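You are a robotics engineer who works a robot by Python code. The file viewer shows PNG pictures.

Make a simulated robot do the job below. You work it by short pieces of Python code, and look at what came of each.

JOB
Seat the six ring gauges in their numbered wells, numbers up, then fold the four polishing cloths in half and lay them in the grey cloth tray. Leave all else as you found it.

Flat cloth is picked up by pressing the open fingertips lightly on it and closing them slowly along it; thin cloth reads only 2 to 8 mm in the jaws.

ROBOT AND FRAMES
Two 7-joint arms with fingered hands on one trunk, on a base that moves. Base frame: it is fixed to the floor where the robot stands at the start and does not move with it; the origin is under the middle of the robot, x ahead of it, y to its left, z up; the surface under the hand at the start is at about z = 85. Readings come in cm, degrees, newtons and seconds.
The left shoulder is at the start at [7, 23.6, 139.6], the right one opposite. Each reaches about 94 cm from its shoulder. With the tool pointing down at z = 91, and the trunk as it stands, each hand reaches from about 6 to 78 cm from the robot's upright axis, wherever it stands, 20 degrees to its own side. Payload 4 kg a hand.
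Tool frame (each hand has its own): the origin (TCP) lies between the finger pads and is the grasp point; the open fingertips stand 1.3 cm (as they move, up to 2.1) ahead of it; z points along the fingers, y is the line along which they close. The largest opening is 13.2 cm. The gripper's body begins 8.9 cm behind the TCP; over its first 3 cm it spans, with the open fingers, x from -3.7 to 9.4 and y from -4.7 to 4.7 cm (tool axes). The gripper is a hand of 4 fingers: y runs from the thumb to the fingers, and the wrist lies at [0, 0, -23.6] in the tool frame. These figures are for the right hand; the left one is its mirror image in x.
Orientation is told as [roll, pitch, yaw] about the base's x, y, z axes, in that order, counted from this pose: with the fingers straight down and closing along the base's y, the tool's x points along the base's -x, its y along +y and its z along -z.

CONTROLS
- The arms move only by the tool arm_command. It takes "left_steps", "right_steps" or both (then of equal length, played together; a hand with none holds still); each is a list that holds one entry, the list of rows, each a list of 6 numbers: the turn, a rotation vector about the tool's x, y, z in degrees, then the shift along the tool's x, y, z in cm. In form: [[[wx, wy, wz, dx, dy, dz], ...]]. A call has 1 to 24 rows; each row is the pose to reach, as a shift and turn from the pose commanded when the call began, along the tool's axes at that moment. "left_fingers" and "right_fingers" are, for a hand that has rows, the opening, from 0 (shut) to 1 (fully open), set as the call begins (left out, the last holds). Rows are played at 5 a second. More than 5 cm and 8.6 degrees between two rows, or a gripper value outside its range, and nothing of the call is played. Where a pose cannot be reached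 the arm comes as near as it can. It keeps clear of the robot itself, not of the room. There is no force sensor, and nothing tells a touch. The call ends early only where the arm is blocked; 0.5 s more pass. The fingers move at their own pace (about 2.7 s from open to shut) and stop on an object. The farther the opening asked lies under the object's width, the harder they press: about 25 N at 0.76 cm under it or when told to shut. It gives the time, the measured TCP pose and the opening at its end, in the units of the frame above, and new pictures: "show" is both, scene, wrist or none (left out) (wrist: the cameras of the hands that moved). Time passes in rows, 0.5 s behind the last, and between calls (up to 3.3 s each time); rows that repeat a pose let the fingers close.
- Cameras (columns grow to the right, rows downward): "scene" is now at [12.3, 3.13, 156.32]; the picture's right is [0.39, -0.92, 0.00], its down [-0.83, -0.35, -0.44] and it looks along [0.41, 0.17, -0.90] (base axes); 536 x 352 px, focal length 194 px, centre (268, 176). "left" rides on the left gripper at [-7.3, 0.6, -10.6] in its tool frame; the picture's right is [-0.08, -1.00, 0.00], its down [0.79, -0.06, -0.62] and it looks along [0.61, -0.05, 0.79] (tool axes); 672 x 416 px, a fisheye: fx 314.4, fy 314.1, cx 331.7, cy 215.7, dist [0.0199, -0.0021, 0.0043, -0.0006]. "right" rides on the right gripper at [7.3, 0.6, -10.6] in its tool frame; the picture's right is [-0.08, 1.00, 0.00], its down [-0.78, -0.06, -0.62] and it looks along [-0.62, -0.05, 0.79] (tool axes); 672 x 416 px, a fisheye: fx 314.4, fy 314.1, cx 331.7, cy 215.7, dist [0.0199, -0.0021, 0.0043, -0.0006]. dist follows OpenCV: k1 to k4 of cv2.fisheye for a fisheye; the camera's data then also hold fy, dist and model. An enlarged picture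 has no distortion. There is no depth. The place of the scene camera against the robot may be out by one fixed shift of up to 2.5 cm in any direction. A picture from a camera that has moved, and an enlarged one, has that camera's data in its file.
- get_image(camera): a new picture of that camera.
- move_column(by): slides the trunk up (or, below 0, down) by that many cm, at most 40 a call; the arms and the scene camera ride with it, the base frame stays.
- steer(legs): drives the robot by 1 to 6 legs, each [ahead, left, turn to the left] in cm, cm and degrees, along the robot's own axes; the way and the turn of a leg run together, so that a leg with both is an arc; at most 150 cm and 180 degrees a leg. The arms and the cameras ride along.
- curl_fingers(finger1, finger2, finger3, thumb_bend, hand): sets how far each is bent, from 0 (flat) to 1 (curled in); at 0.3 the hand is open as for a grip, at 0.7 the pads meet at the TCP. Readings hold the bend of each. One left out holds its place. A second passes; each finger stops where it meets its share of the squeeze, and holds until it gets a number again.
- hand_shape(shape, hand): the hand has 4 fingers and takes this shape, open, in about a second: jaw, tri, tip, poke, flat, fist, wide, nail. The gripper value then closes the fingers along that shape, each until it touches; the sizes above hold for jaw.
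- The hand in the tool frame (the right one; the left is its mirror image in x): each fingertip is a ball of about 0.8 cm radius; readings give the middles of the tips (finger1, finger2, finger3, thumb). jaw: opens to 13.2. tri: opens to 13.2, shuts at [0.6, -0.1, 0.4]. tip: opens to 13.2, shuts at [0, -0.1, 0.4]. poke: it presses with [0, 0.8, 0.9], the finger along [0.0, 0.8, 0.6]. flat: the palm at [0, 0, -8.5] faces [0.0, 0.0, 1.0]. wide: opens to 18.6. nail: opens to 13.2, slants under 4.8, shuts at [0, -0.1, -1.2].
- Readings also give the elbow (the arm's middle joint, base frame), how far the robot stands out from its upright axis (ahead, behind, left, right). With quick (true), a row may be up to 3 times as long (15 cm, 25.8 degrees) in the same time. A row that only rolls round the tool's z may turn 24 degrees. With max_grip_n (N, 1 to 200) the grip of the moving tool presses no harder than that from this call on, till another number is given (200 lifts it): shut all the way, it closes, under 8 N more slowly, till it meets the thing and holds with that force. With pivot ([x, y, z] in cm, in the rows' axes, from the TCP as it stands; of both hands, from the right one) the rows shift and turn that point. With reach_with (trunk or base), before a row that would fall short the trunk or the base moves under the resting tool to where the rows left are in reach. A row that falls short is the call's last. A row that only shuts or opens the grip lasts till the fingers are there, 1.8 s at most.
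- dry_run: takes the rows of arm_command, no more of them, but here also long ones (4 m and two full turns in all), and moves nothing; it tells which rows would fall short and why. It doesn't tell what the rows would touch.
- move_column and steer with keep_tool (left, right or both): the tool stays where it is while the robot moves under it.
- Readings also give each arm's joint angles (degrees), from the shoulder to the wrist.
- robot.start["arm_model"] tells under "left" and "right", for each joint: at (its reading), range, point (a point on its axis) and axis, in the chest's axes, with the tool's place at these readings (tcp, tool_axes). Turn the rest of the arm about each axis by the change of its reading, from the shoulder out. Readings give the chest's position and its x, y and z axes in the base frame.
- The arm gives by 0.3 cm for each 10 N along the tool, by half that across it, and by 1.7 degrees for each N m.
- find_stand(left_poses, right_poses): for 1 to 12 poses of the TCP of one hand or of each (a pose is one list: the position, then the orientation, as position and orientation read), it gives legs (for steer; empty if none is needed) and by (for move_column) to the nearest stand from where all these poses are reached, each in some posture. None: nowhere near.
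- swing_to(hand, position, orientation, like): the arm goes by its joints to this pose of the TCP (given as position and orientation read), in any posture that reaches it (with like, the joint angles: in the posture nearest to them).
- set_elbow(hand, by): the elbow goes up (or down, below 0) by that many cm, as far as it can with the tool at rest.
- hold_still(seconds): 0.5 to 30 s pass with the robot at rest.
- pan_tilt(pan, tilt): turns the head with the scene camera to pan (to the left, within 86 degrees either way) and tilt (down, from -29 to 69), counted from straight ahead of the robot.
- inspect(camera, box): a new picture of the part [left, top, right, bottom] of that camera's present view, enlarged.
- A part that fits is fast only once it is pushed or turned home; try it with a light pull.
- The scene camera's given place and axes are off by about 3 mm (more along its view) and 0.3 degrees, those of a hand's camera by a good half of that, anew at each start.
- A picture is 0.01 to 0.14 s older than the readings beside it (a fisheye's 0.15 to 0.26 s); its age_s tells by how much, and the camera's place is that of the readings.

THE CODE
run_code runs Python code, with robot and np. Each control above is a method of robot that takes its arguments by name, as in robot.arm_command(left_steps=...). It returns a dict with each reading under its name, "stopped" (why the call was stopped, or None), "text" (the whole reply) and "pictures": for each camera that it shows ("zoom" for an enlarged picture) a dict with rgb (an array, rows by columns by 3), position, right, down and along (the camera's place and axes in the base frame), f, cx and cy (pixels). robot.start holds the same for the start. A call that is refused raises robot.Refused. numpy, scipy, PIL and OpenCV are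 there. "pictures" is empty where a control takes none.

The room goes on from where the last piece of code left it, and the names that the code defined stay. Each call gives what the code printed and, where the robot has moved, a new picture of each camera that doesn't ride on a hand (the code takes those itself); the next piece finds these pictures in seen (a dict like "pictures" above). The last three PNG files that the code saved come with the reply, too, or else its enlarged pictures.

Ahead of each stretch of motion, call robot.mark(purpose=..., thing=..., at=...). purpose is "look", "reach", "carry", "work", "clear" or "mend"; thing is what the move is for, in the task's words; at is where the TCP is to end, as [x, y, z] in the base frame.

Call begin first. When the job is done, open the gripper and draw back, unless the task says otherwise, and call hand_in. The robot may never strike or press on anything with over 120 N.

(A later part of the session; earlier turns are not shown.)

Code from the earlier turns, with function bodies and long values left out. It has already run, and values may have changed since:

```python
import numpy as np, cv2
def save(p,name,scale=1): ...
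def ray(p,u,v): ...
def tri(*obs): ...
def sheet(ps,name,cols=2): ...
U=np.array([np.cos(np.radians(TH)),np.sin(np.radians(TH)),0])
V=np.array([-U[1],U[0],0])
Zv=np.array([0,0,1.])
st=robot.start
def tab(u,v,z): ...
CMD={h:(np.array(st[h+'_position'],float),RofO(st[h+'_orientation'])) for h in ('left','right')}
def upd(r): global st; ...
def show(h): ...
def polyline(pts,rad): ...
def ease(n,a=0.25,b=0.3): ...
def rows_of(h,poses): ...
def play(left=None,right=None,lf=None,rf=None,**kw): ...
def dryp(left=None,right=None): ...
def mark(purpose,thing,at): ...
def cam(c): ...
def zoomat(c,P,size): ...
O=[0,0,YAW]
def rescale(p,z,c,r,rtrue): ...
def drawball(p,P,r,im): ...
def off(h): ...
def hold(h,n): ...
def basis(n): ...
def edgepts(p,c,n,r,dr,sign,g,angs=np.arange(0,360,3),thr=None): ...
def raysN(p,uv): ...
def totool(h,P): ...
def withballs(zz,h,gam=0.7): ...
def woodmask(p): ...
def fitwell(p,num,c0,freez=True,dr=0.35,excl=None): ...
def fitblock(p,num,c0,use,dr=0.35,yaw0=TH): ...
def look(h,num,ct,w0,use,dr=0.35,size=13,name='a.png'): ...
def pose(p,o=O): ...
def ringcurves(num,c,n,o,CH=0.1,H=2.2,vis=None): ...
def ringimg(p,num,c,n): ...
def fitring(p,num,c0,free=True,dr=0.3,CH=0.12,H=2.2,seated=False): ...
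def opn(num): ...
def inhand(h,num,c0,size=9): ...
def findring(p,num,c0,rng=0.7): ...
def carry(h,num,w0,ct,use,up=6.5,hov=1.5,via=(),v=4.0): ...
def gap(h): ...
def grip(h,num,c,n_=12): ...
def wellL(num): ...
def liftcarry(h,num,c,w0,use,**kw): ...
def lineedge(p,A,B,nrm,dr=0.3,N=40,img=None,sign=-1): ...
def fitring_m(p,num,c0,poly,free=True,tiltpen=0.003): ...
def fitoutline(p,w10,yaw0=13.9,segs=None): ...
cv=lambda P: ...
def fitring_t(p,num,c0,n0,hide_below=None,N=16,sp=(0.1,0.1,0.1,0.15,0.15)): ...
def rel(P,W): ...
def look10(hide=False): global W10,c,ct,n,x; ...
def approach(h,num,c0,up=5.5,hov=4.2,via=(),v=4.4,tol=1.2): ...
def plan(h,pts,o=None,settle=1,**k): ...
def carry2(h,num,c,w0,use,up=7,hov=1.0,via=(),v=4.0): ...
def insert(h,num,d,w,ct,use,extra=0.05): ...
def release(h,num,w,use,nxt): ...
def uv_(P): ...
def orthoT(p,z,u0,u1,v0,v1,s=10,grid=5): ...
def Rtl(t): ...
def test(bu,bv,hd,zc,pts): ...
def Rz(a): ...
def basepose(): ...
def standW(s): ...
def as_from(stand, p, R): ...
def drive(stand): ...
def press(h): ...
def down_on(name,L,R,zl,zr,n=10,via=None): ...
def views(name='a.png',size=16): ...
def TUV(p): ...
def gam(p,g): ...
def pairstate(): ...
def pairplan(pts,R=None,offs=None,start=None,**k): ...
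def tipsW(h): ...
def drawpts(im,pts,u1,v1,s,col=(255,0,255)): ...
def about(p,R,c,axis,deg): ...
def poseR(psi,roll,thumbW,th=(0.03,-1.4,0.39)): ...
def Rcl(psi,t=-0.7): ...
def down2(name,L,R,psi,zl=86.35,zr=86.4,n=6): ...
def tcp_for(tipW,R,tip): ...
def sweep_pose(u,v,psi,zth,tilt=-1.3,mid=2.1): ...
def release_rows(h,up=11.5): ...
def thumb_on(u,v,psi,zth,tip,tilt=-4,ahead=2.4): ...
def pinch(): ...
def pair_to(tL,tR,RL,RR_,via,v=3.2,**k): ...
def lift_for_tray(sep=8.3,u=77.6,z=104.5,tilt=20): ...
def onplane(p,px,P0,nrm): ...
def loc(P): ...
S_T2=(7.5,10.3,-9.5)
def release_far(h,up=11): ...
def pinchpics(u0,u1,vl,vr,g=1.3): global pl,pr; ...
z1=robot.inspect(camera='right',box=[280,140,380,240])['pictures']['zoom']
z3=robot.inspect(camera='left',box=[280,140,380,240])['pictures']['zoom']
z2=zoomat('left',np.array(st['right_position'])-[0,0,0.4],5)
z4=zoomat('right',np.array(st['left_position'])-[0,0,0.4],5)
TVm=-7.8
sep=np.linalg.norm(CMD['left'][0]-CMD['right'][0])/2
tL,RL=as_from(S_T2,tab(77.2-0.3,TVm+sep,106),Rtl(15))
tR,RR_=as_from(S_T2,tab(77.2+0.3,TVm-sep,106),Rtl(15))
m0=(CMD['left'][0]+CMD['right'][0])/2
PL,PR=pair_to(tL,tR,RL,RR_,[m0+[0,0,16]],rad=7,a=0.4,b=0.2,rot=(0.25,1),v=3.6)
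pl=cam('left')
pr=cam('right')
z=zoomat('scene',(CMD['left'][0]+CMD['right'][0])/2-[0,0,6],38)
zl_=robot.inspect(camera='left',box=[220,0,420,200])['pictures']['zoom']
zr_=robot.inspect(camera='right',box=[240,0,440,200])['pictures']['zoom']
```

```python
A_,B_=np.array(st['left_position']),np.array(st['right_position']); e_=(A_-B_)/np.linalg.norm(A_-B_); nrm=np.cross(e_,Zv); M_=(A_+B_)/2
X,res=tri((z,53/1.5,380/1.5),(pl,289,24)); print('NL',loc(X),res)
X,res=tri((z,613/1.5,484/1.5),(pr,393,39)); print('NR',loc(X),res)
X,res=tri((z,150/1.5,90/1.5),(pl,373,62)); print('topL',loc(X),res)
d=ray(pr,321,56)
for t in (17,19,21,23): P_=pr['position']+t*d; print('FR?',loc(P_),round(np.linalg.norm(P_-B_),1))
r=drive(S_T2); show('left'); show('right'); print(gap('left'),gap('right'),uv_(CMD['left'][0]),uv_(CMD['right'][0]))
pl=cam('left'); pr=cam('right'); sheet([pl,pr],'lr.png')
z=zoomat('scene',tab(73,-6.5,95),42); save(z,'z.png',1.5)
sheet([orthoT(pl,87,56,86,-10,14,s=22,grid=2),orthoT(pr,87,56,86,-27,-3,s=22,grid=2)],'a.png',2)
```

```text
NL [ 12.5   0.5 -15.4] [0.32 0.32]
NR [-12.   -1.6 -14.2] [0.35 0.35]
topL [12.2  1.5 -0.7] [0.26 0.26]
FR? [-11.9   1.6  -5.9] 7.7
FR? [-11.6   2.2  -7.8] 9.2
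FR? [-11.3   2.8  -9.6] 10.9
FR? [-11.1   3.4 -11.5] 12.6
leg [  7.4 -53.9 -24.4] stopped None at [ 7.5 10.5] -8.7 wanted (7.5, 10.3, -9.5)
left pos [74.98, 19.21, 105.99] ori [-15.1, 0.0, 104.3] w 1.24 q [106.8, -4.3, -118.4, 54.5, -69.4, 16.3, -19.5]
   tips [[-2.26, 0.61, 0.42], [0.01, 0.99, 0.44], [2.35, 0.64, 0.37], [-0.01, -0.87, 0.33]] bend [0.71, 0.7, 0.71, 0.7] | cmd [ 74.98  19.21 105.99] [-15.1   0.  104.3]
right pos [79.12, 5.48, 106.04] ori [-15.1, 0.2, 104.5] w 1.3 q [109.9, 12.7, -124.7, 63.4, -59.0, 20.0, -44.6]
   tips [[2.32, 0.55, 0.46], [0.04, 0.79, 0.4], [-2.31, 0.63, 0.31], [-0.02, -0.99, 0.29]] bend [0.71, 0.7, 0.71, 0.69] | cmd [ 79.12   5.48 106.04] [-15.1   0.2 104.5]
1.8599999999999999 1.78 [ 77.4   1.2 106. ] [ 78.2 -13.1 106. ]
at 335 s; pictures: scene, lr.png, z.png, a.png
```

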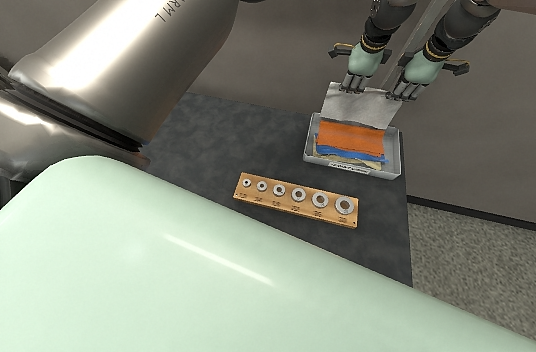

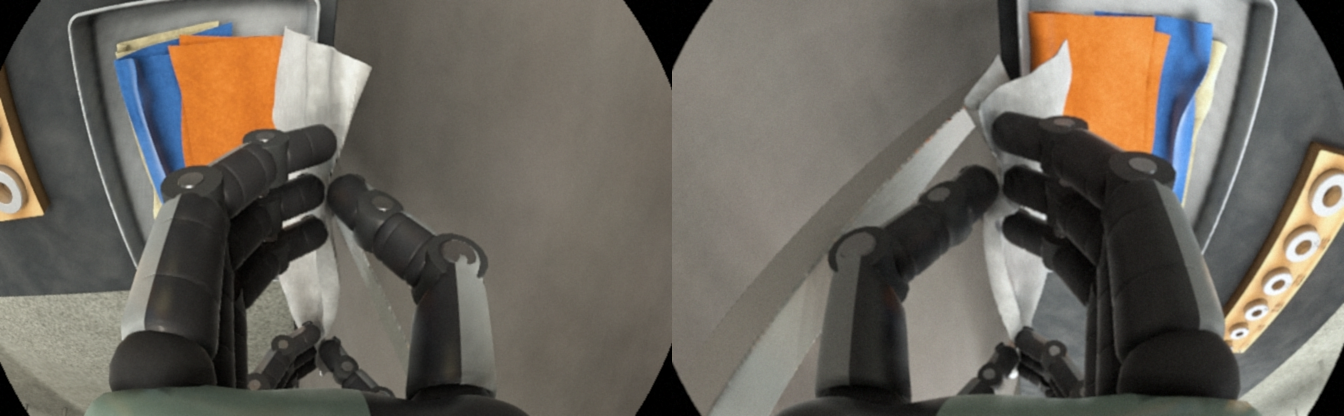

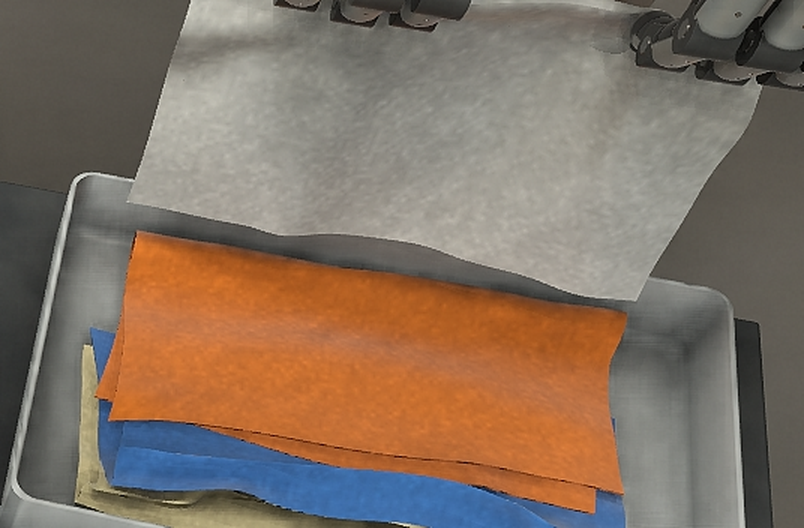

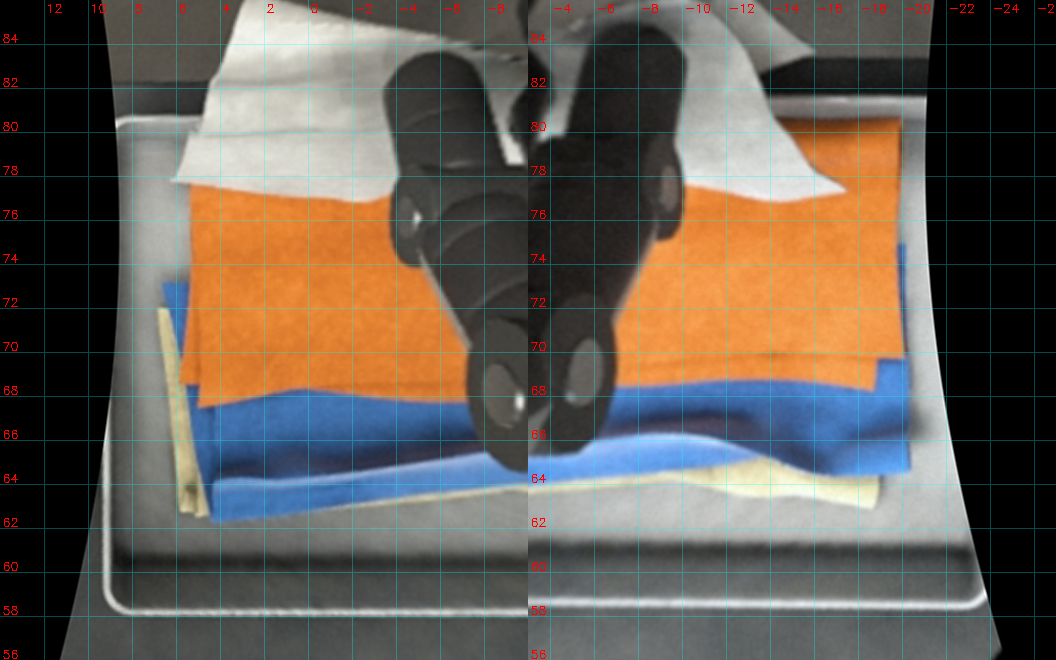

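```python
TVm=-6.9
ZS=[(106,77.4,78.2,-5.95),(105.3,77.1,78.1,-6.2),(104.1,76.8,77.9,-6.6),(102.7,76.5,77.7,-6.85),(101.4,76.3,77.5,TVm),(100.3,75.8,77.0,TVm),(99.5,75.1,76.0,TVm),(98.8,74.6,75.2,TVm),(97.9,74.4,74.7,TVm),(97.0,74.4,74.5,TVm)]
def two(z_,ul,ur,vm,tilt=15):
    hv=np.sqrt((2*sep)**2-(ur-ul-0.5)**2)/2
    return (tab(ul,vm+hv,z_),Rtl(tilt)),(tab(ur,vm-hv,z_),Rtl(tilt))
PL=[two(*q)[0] for q in ZS[1:]]; PR=[two(*q)[1] for q in ZS[1:]]
mark('carry','white polishing cloth',tab(66.2,TVm+sep,89.6))
r=play(left=PL+[PL[-1]],right=PR+[PR[-1]]); show('left'); show('right'); print(gap('left'),gap('right'))
pl=cam('left'); pr=cam('right'); sheet([pl,pr],'lr.png')
z=zoomat('scene',tab(72,-6.5,90),38); save(z,'z.png',1.5)
zl_=robot.inspect(camera='left',box=[190,0,430,200])['pictures']['zoom']; zr_=robot.inspect(camera='right',box=[240,0,480,200])['pictures']['zoom']
sheet([gam(zl_,0.9),gam(zr_,0.9)],'b.png')
```

```text
left pos [72.33, 17.45, 96.97] ori [-15.1, -0.1, 103.5] w 1.24 q [99.1, -3.3, -118.5, 60.7, -64.4, 7.0, -14.4]
   tips [[-2.26, 0.61, 0.42], [0.01, 0.99, 0.44], [2.35, 0.64, 0.37], [-0.01, -0.87, 0.33]] bend [0.71, 0.7, 0.71, 0.7] | cmd [72.29 17.61 97.  ] [-15.    0.  103.5]
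right pos [75.79, 3.52, 96.96] ori [-15.0, 0.0, 103.5] w 1.3 q [103.1, 18.7, -124.3, 73.8, -53.8, 8.5, -40.2]
   tips [[2.32, 0.55, 0.46], [0.04, 0.79, 0.4], [-2.31, 0.63, 0.31], [-0.02, -0.99, 0.29]] bend [0.71, 0.7, 0.71, 0.69] | cmd [75.72  3.73 97.  ] [-15.    0.  103.5]
1.8599999999999999 1.78
at 338 s; pictures: scene, lr.png, z.png, b.png
```

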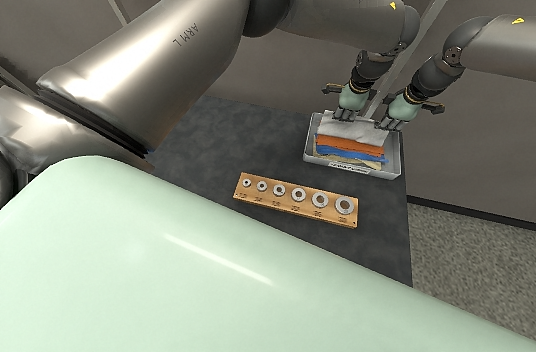

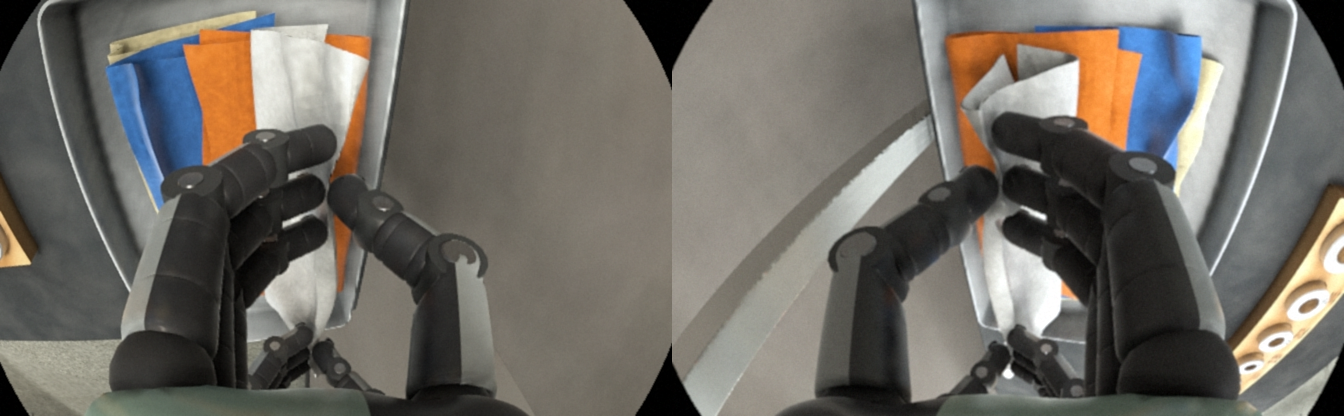

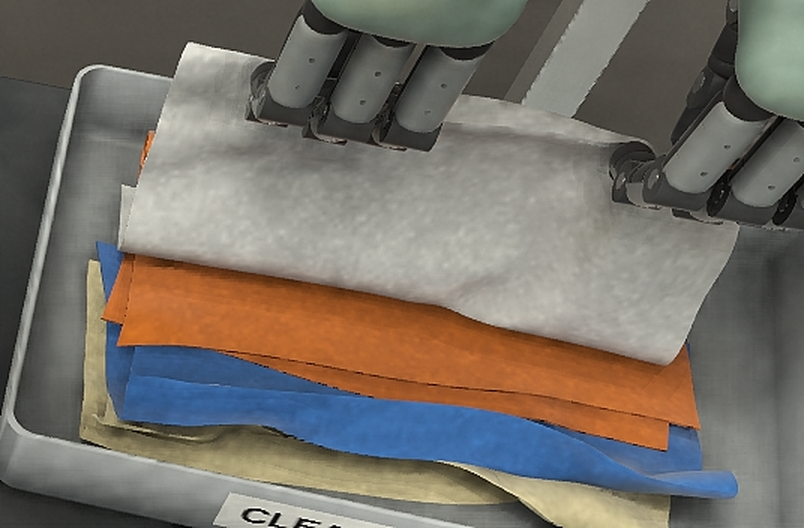

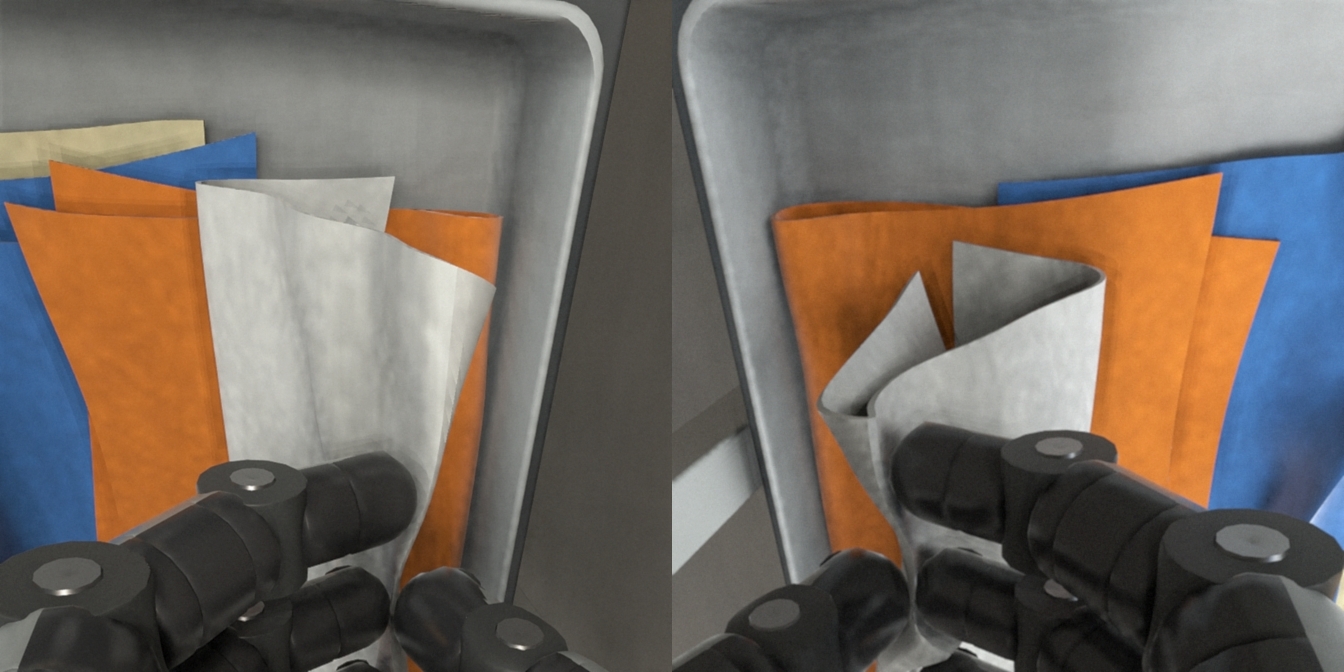

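```python
(tL,_),(tR,_)=two(89.7,66.4,66.8,TVm)
PL,PR=pair_to(tL,tR,Rtl(15),Rtl(15),[tab(74.2,TVm,95.8)],v=1.8,rad=1.5,a=0.25,b=0.3); print(len(PL))
mark('carry','white polishing cloth',tL)
r=play(left=PL,right=PR); show('left'); show('right'); print(gap('left'),gap('right'),off('left'),off('right'))
pl=cam('left'); pr=cam('right'); sheet([pl,pr],'lr.png')
z=zoomat('scene',tab(69,-6.5,88),36); save(z,'z.png',1.5)
sheet([orthoT(pl,87,58,82,-8,12,s=26,grid=2),orthoT(pr,87,58,82,-25,-5,s=26,grid=2)],'a.png',2)
```

```text
9
left pos [64.62, 15.61, 89.72] ori [-15.0, -0.2, 103.5] w 1.24 q [93.3, -0.4, -117.8, 76.4, -62.8, -5.7, -3.1]
   tips [[-2.26, 0.61, 0.42], [0.01, 0.99, 0.44], [2.35, 0.64, 0.37], [-0.01, -0.87, 0.33]] bend [0.71, 0.7, 0.71, 0.7] | cmd [64.51 15.75 89.7 ] [-15.    0.  103.5]
right pos [68.31, 1.83, 89.73] ori [-15.0, 0.0, 103.5] w 1.3 q [97.0, 26.8, -123.0, 89.7, -51.4, -6.0, -35.9]
   tips [[2.32, 0.55, 0.46], [0.04, 0.79, 0.4], [-2.31, 0.63, 0.31], [-0.01, -0.97, 0.26]] bend [0.71, 0.7, 0.71, 0.69] | cmd [68.23  1.93 89.7 ] [-15.    0.  103.5]
1.8599999999999999 1.76 [-0.11354402  0.13613635 -0.02      ] [-0.07523657  0.10008121 -0.03      ]
at 341 s; pictures: scene, lr.png, z.png, a.png
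```

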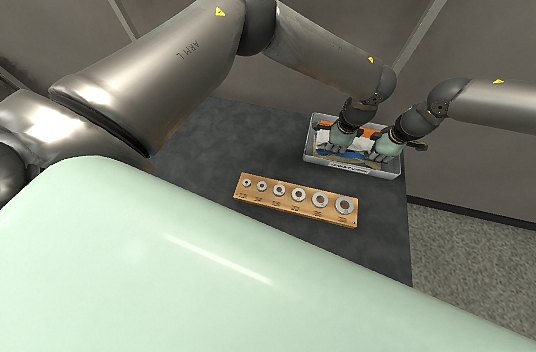

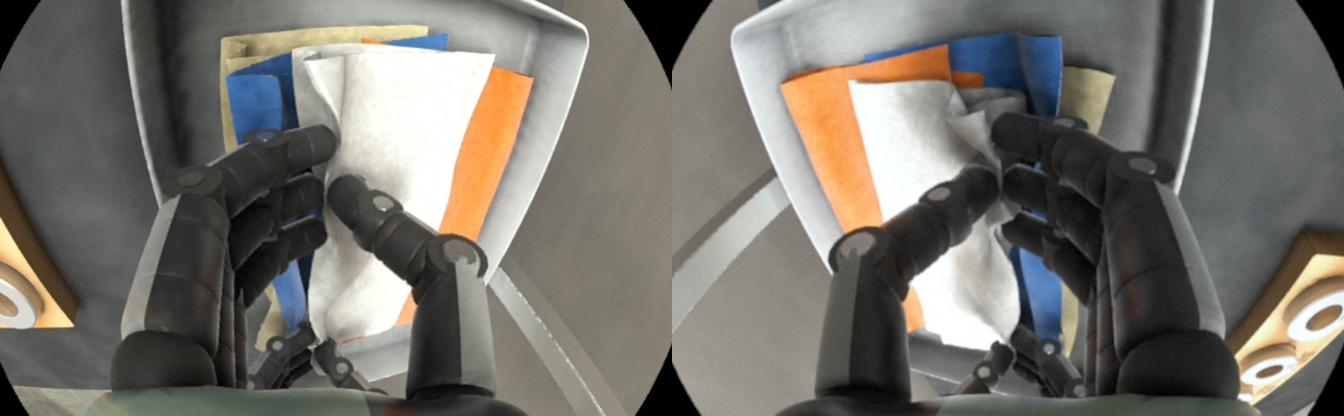

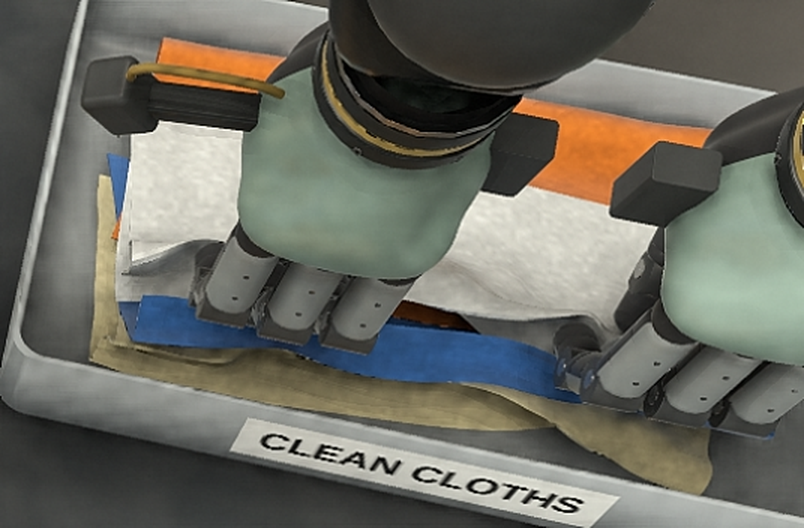

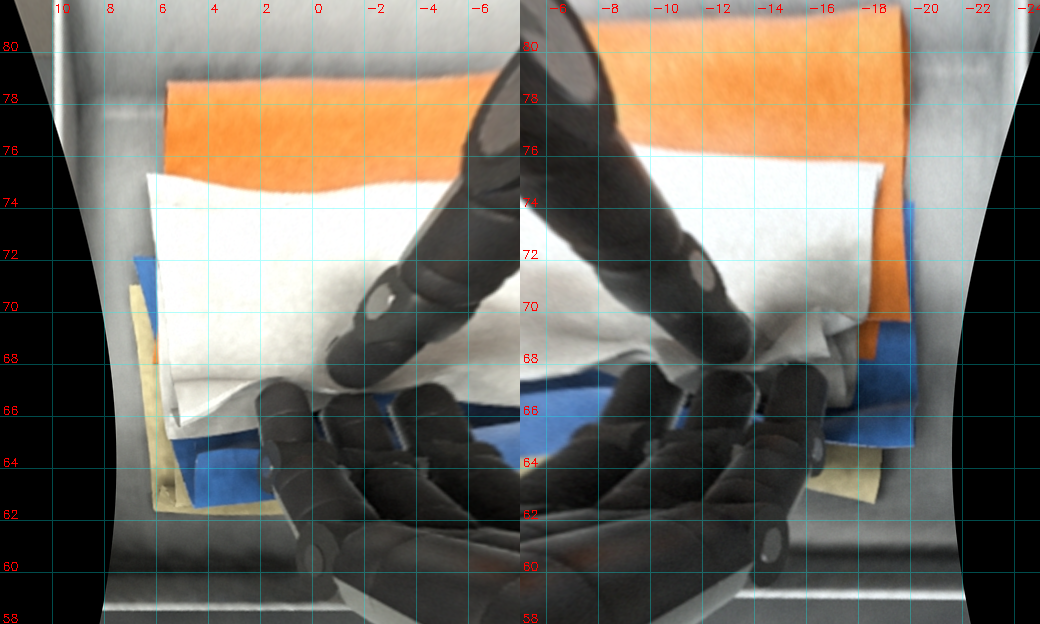

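```python
tl=CMD['left'][0]-1.2*U-[0,0,0.4]+0.1*V; tr=CMD['right'][0]-1.6*U-[0,0,0.3]-0.1*V
mark('carry','white polishing cloth',tl)
r=play(left=plan('left',[tl],n=3),right=plan('right',[tr],n=3)); print(gap('left'),gap('right'),off('left'),off('right'))
pl=cam('left'); pr=cam('right'); sheet([pl,pr],'lr.png')
z=zoomat('scene',tab(68,-6.5,88),36); save(z,'z.png',1.5)
sheet([orthoT(pl,87,58,82,-8,12,s=26,grid=2),orthoT(pr,87,58,82,-25,-5,s=26,grid=2)],'a.png',2)
```

```text
1.8599999999999999 1.76 [-0.06373246  0.23323891 -0.01      ] [-0.0276839   0.20933164  0.01      ]
at 342 s; pictures: scene, lr.png, z.png, a.png
```

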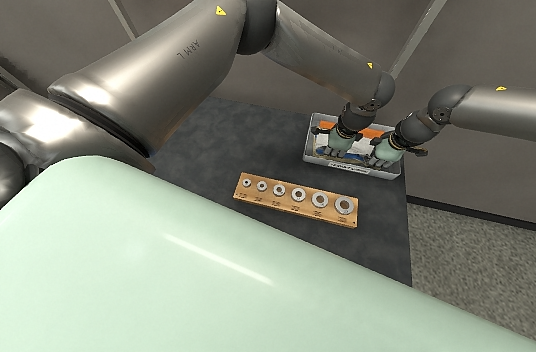

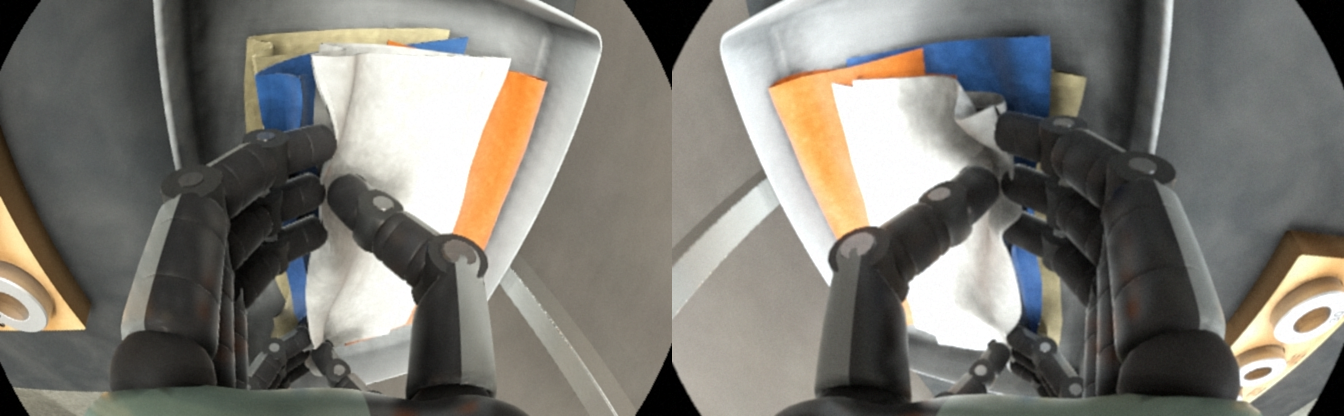

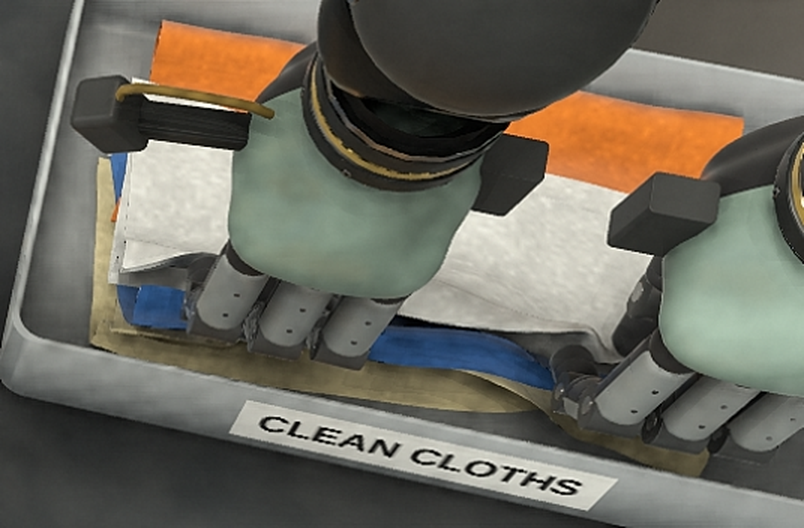

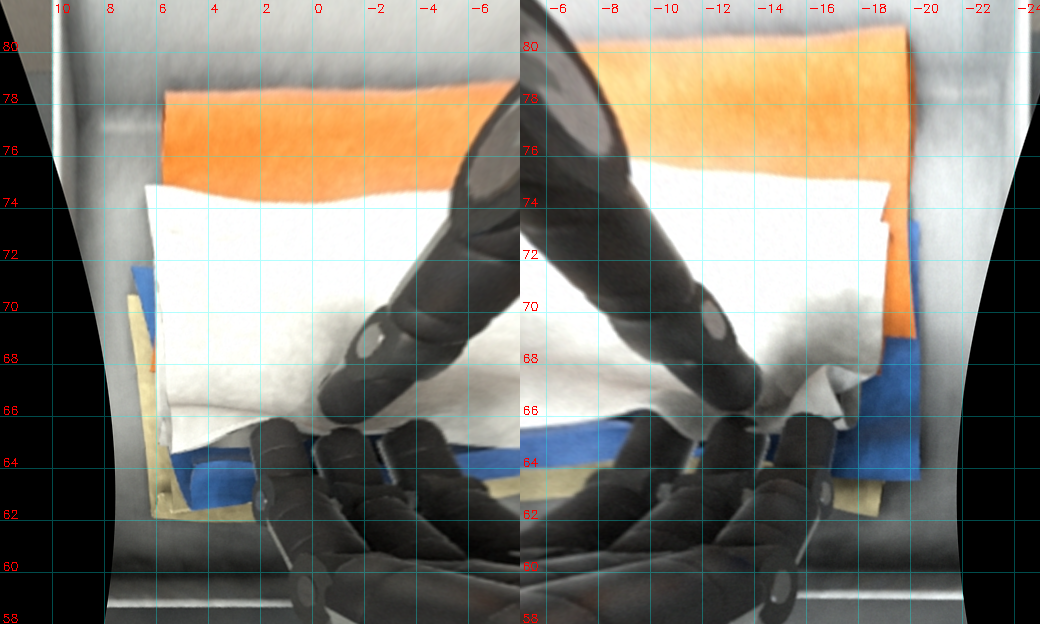

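```python
mark('clear','white polishing cloth',tab(67,0.3,101))
def release_near(h,up=11.7):
    p_,R_=CMD[h]
    P=[(p_+[0,0,0.2]+0.2*U,R_),(p_+[0,0,0.5]+0.4*U,R_),(p_+[0,0,1.0]+0.5*U,R_)]
    s=1 if h=='left' else -1
    return P+plan(h,[p_+[0,0,4]+0.6*U,p_+[0,0,up]+0.5*U+s*1.2*V],O,start=P[-1],n=6,a=0.45,rad=2,rot=(0.3,1))
r=play(left=release_near('left'),right=release_near('right'),lf=0.14,rf=0.14); show('left'); show('right')
pl=cam('left'); pr=cam('right'); sheet([pl,pr],'lr.png')
z=zoomat('scene',tab(69,-6.5,87),34); save(z,'z.png',1.5)
sheet([orthoT(pl,87.2,58,82,-12,12,s=26,grid=2),orthoT(pr,87.2,58,82,-25,-1,s=26,grid=2)],'a.png',2)
```

```text
left pos [63.61, 16.6, 101.03] ori [0.2, 0.0, 103.4] w 1.76 q [104.3, 1.2, -113.9, 71.1, -72.0, 21.0, -11.1]
   tips [[-2.35, 1.69, 0.46], [0.03, 1.67, 0.49], [2.27, 1.69, 0.53], [0.12, -1.89, 0.42]] bend [0.65, 0.64, 0.64, 0.65] | cmd [ 63.52  16.85 101.  ] [  0.    0.  103.5]
right pos [67.54, 0.24, 101.06] ori [-0.1, -0.3, 103.5] w 1.76 q [108.0, 22.9, -120.5, 80.7, -69.1, 19.9, -41.6]
   tips [[2.27, 1.76, 0.5], [0.01, 1.76, 0.59], [-2.23, 1.71, 0.46], [-0.03, -1.93, 0.29]] bend [0.64, 0.65, 0.64, 0.65] | cmd [ 67.47   0.41 101.1 ] [  0.    0.  103.5]
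at 344 s; pictures: scene, lr.png, z.png, a.png
```

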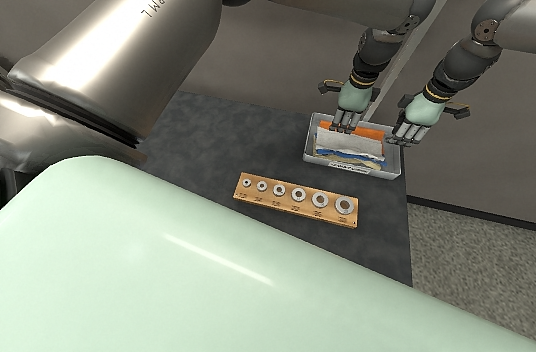

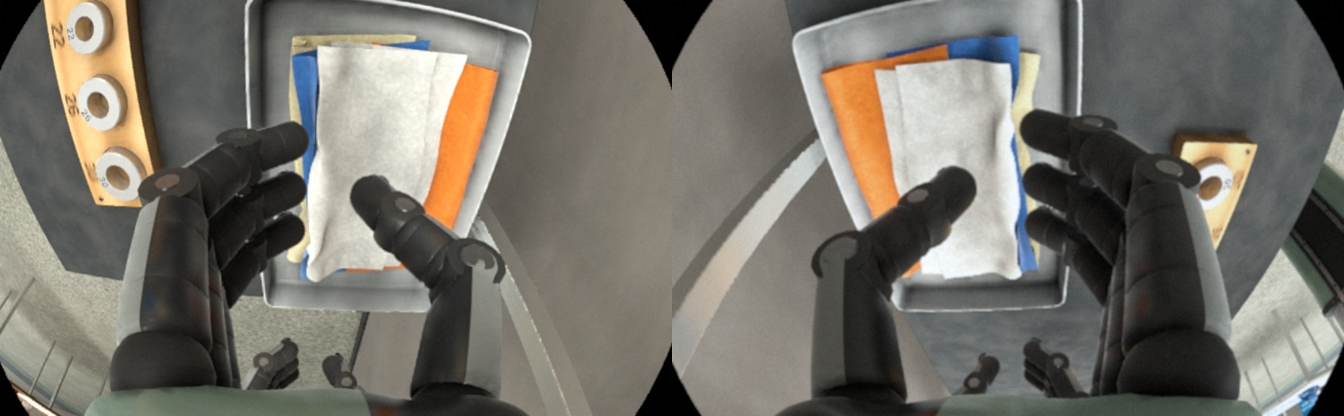

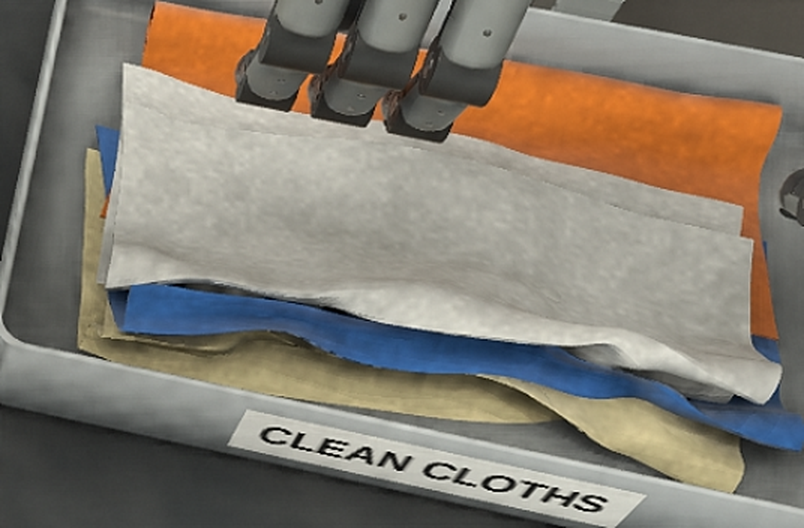

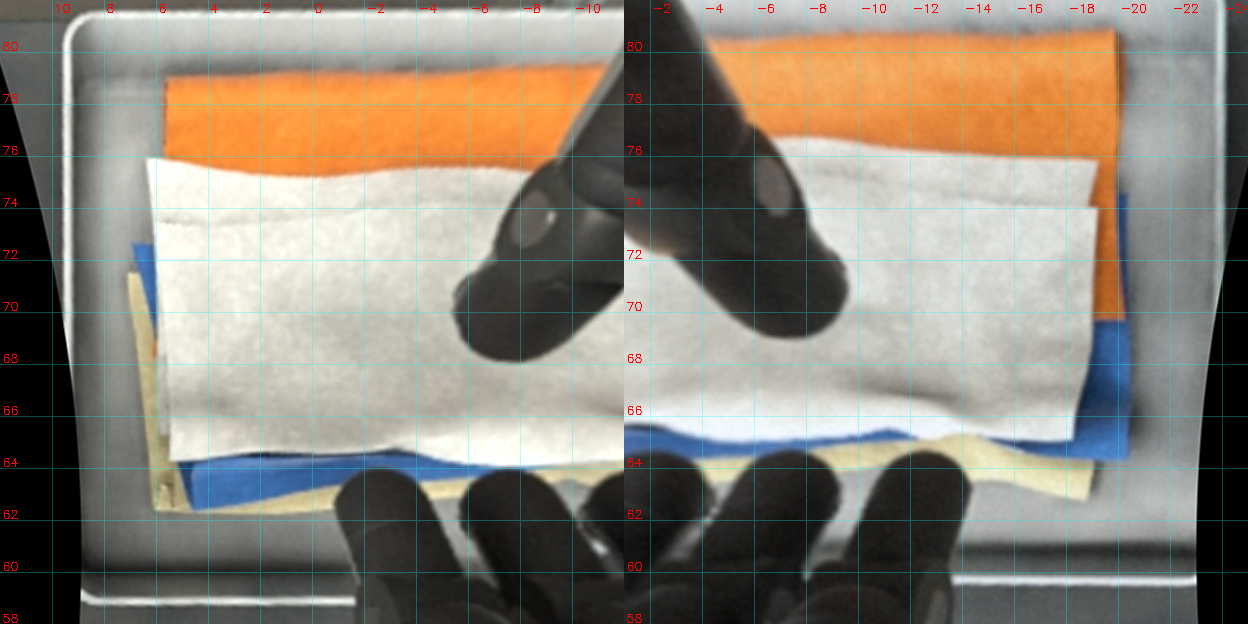

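```python
X,res=tri((pl,313,276),(pr,339,64)); print('white fold, right end',uv_(X),res)
X,res=tri((pl,318,45),(pr,345,277)); print('white fold, left end',uv_(X),res)
tl=tab(48,20,108); tr=tab(49,-12,108)
mark('clear','hands',tl)
PL=plan('left',[tl],O,n=9); PR=plan('right',[tr],O,n=9); dryp(PL,PR)
r=play(left=PL,right=PR,lf=1.0,rf=1.0,max_grip_n=200); show('left'); show('right')
pl=cam('left'); pr=cam('right'); sheet([pl,pr],'lr.png')
z=zoomat('scene',tab(69,-6.5,87),38); save(z,'z.png',1.5)
a=orthoT(pl,88.6,36,52,8,32,s=28,grid=0); b=orthoT(pr,88.6,36,52,-14,10,s=28,grid=0); sheet([a,b],'a.png')
```

```text
white fold, right end [ 65.  -18.4  88.3] [0.05 0.05]
white fold, left end [65.1  5.5 87.6] [0.73 0.73]
10 rows: every row is in reach
left fingertips at the last pose, as now bent (base frame): [[39.9, 32.3, 107.5], [40.4, 30.0, 107.5], [40.9, 27.8, 107.5], [43.9, 30.9, 107.6]]
right fingertips at the last pose, as now bent (base frame): [[49.4, -3.1, 107.5], [48.8, -0.8, 107.5], [48.3, 1.4, 107.5], [52.3, 0.0, 107.6]]
left pos [42.14, 30.4, 108.07] ori [0.0, -0.1, 103.5] w 13.2 q [122.6, 36.7, -111.0, 133.9, -71.7, 17.8, 14.0]
   tips [[-2.28, 7.42, 0.48], [0.06, 7.44, 0.52], [2.26, 7.32, 0.49], [0.01, -7.58, 0.38]] bend [0.3, 0.3, 0.3, 0.27] | cmd [ 42.    30.65 108.  ] [  0.    0.  103.5]
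right pos [50.52, -0.39, 107.92] ori [0.1, -0.2, 103.4] w 13.18 q [121.6, 37.2, -114.5, 122.8, -72.6, 18.3, -15.6]
   tips [[2.27, 7.47, 0.46], [-0.02, 7.42, 0.51], [-2.25, 7.41, 0.51], [-0.04, -7.55, 0.35]] bend [0.3, 0.3, 0.3, 0.3] | cmd [ 50.45  -0.23 108.  ] [  0.    0.  103.5]
at 347 s; pictures: scene, lr.png, z.png, a.png
```

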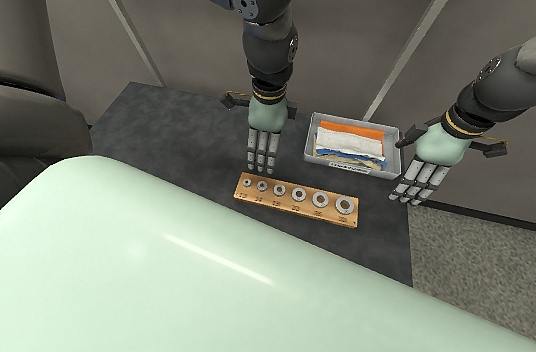

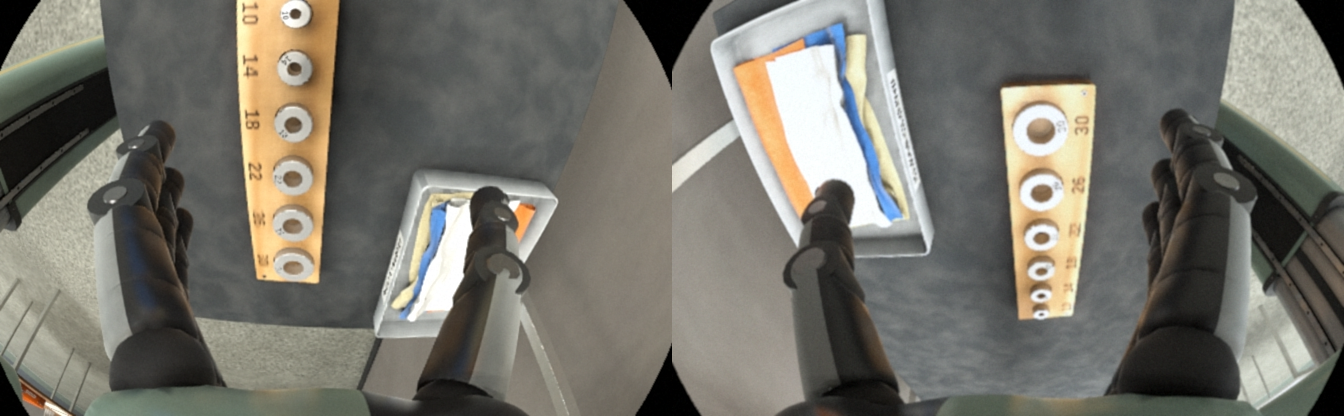

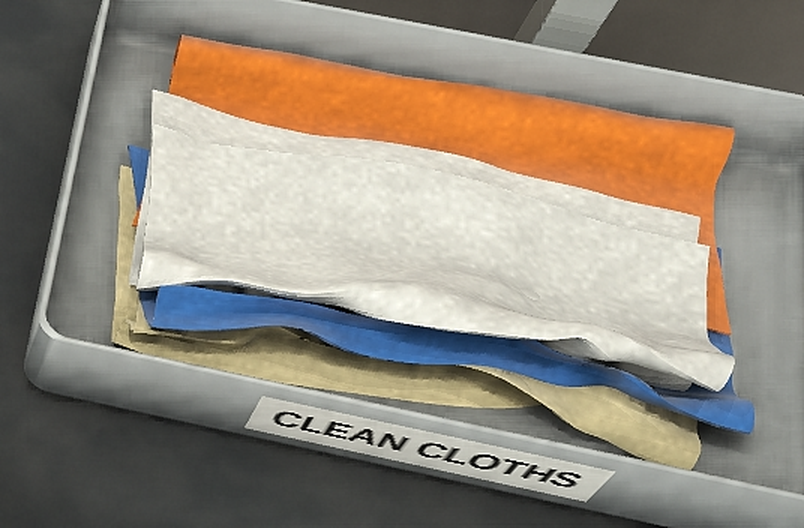

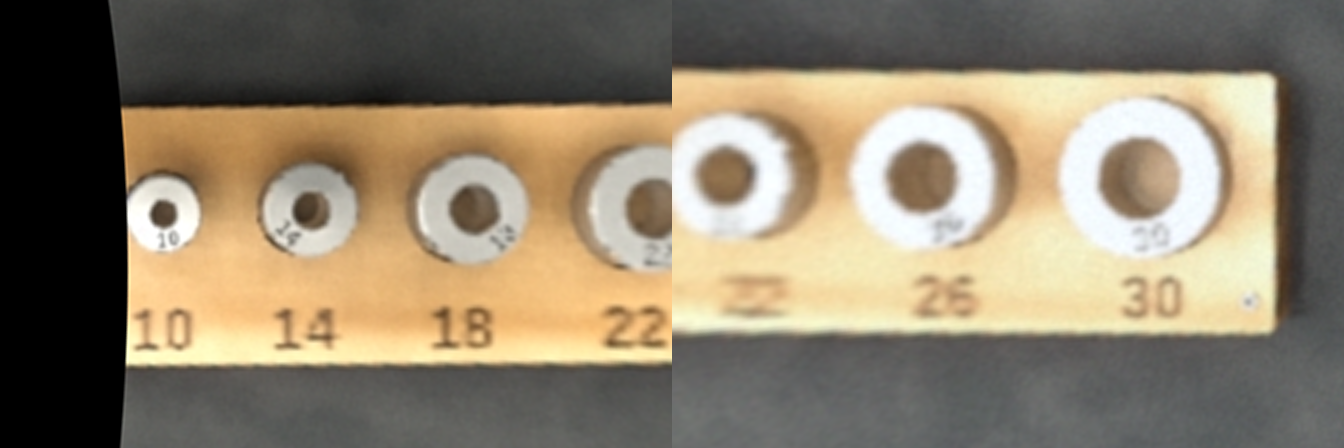

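```python
z=zoomat('scene',tab(44,9,88),46); save(z,'z.png',1.6)
z1=robot.inspect(camera='left',box=[200,0,400,300])['pictures']['zoom']; z2=robot.inspect(camera='right',box=[280,60,460,330])['pictures']['zoom']
sheet([z1,gam(z2,1.6)],'a.png')
```

```text
at 347 s; pictures: z.png, a.png
```

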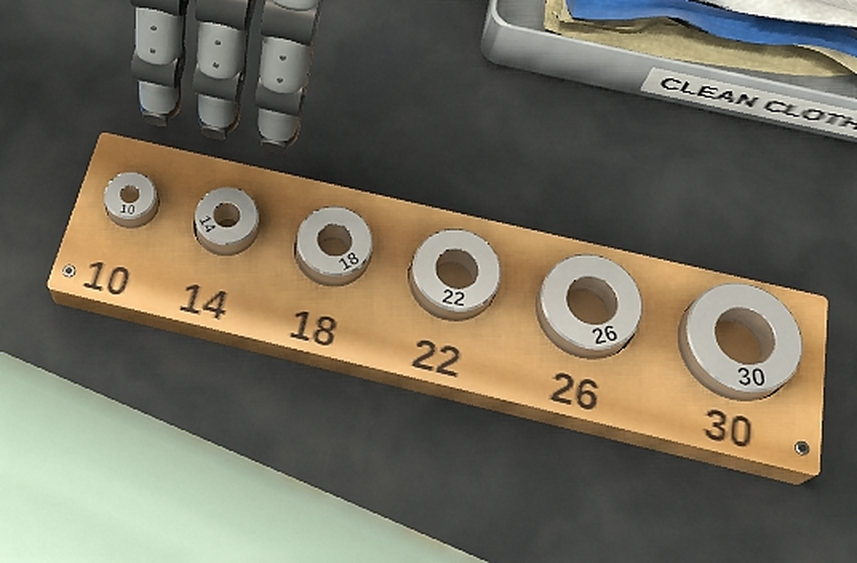

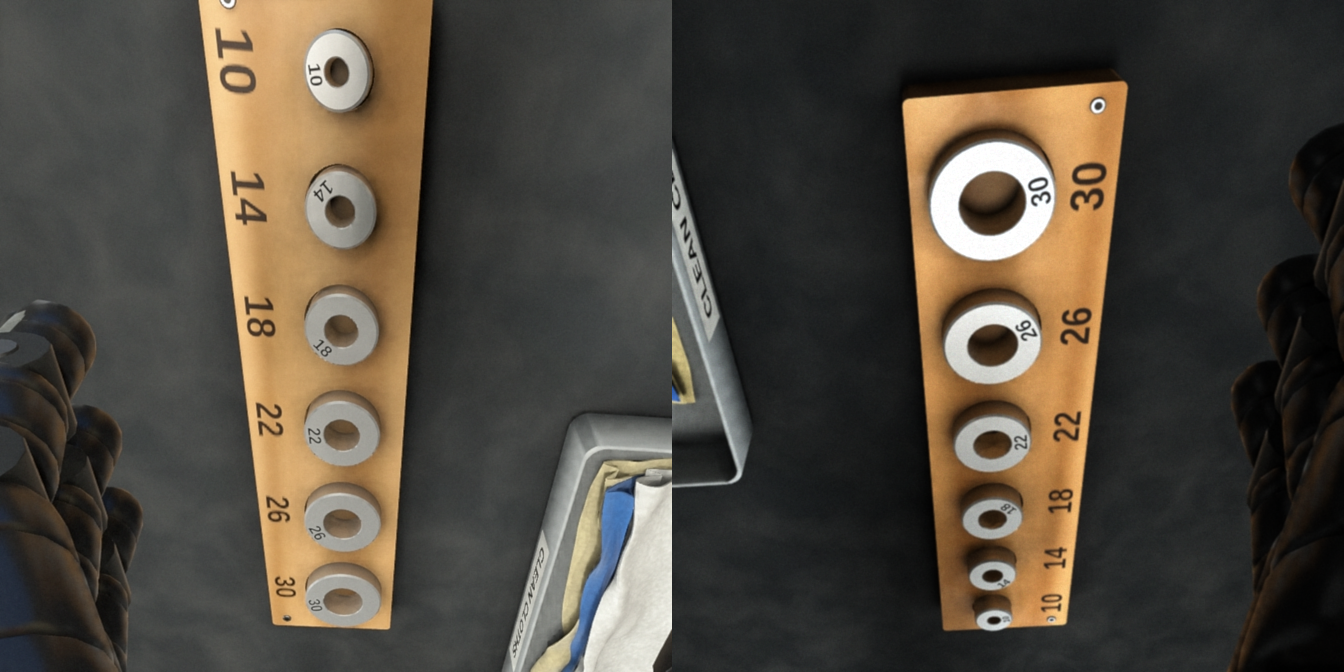

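Request:
hand_in()

```text
Handed in.
```

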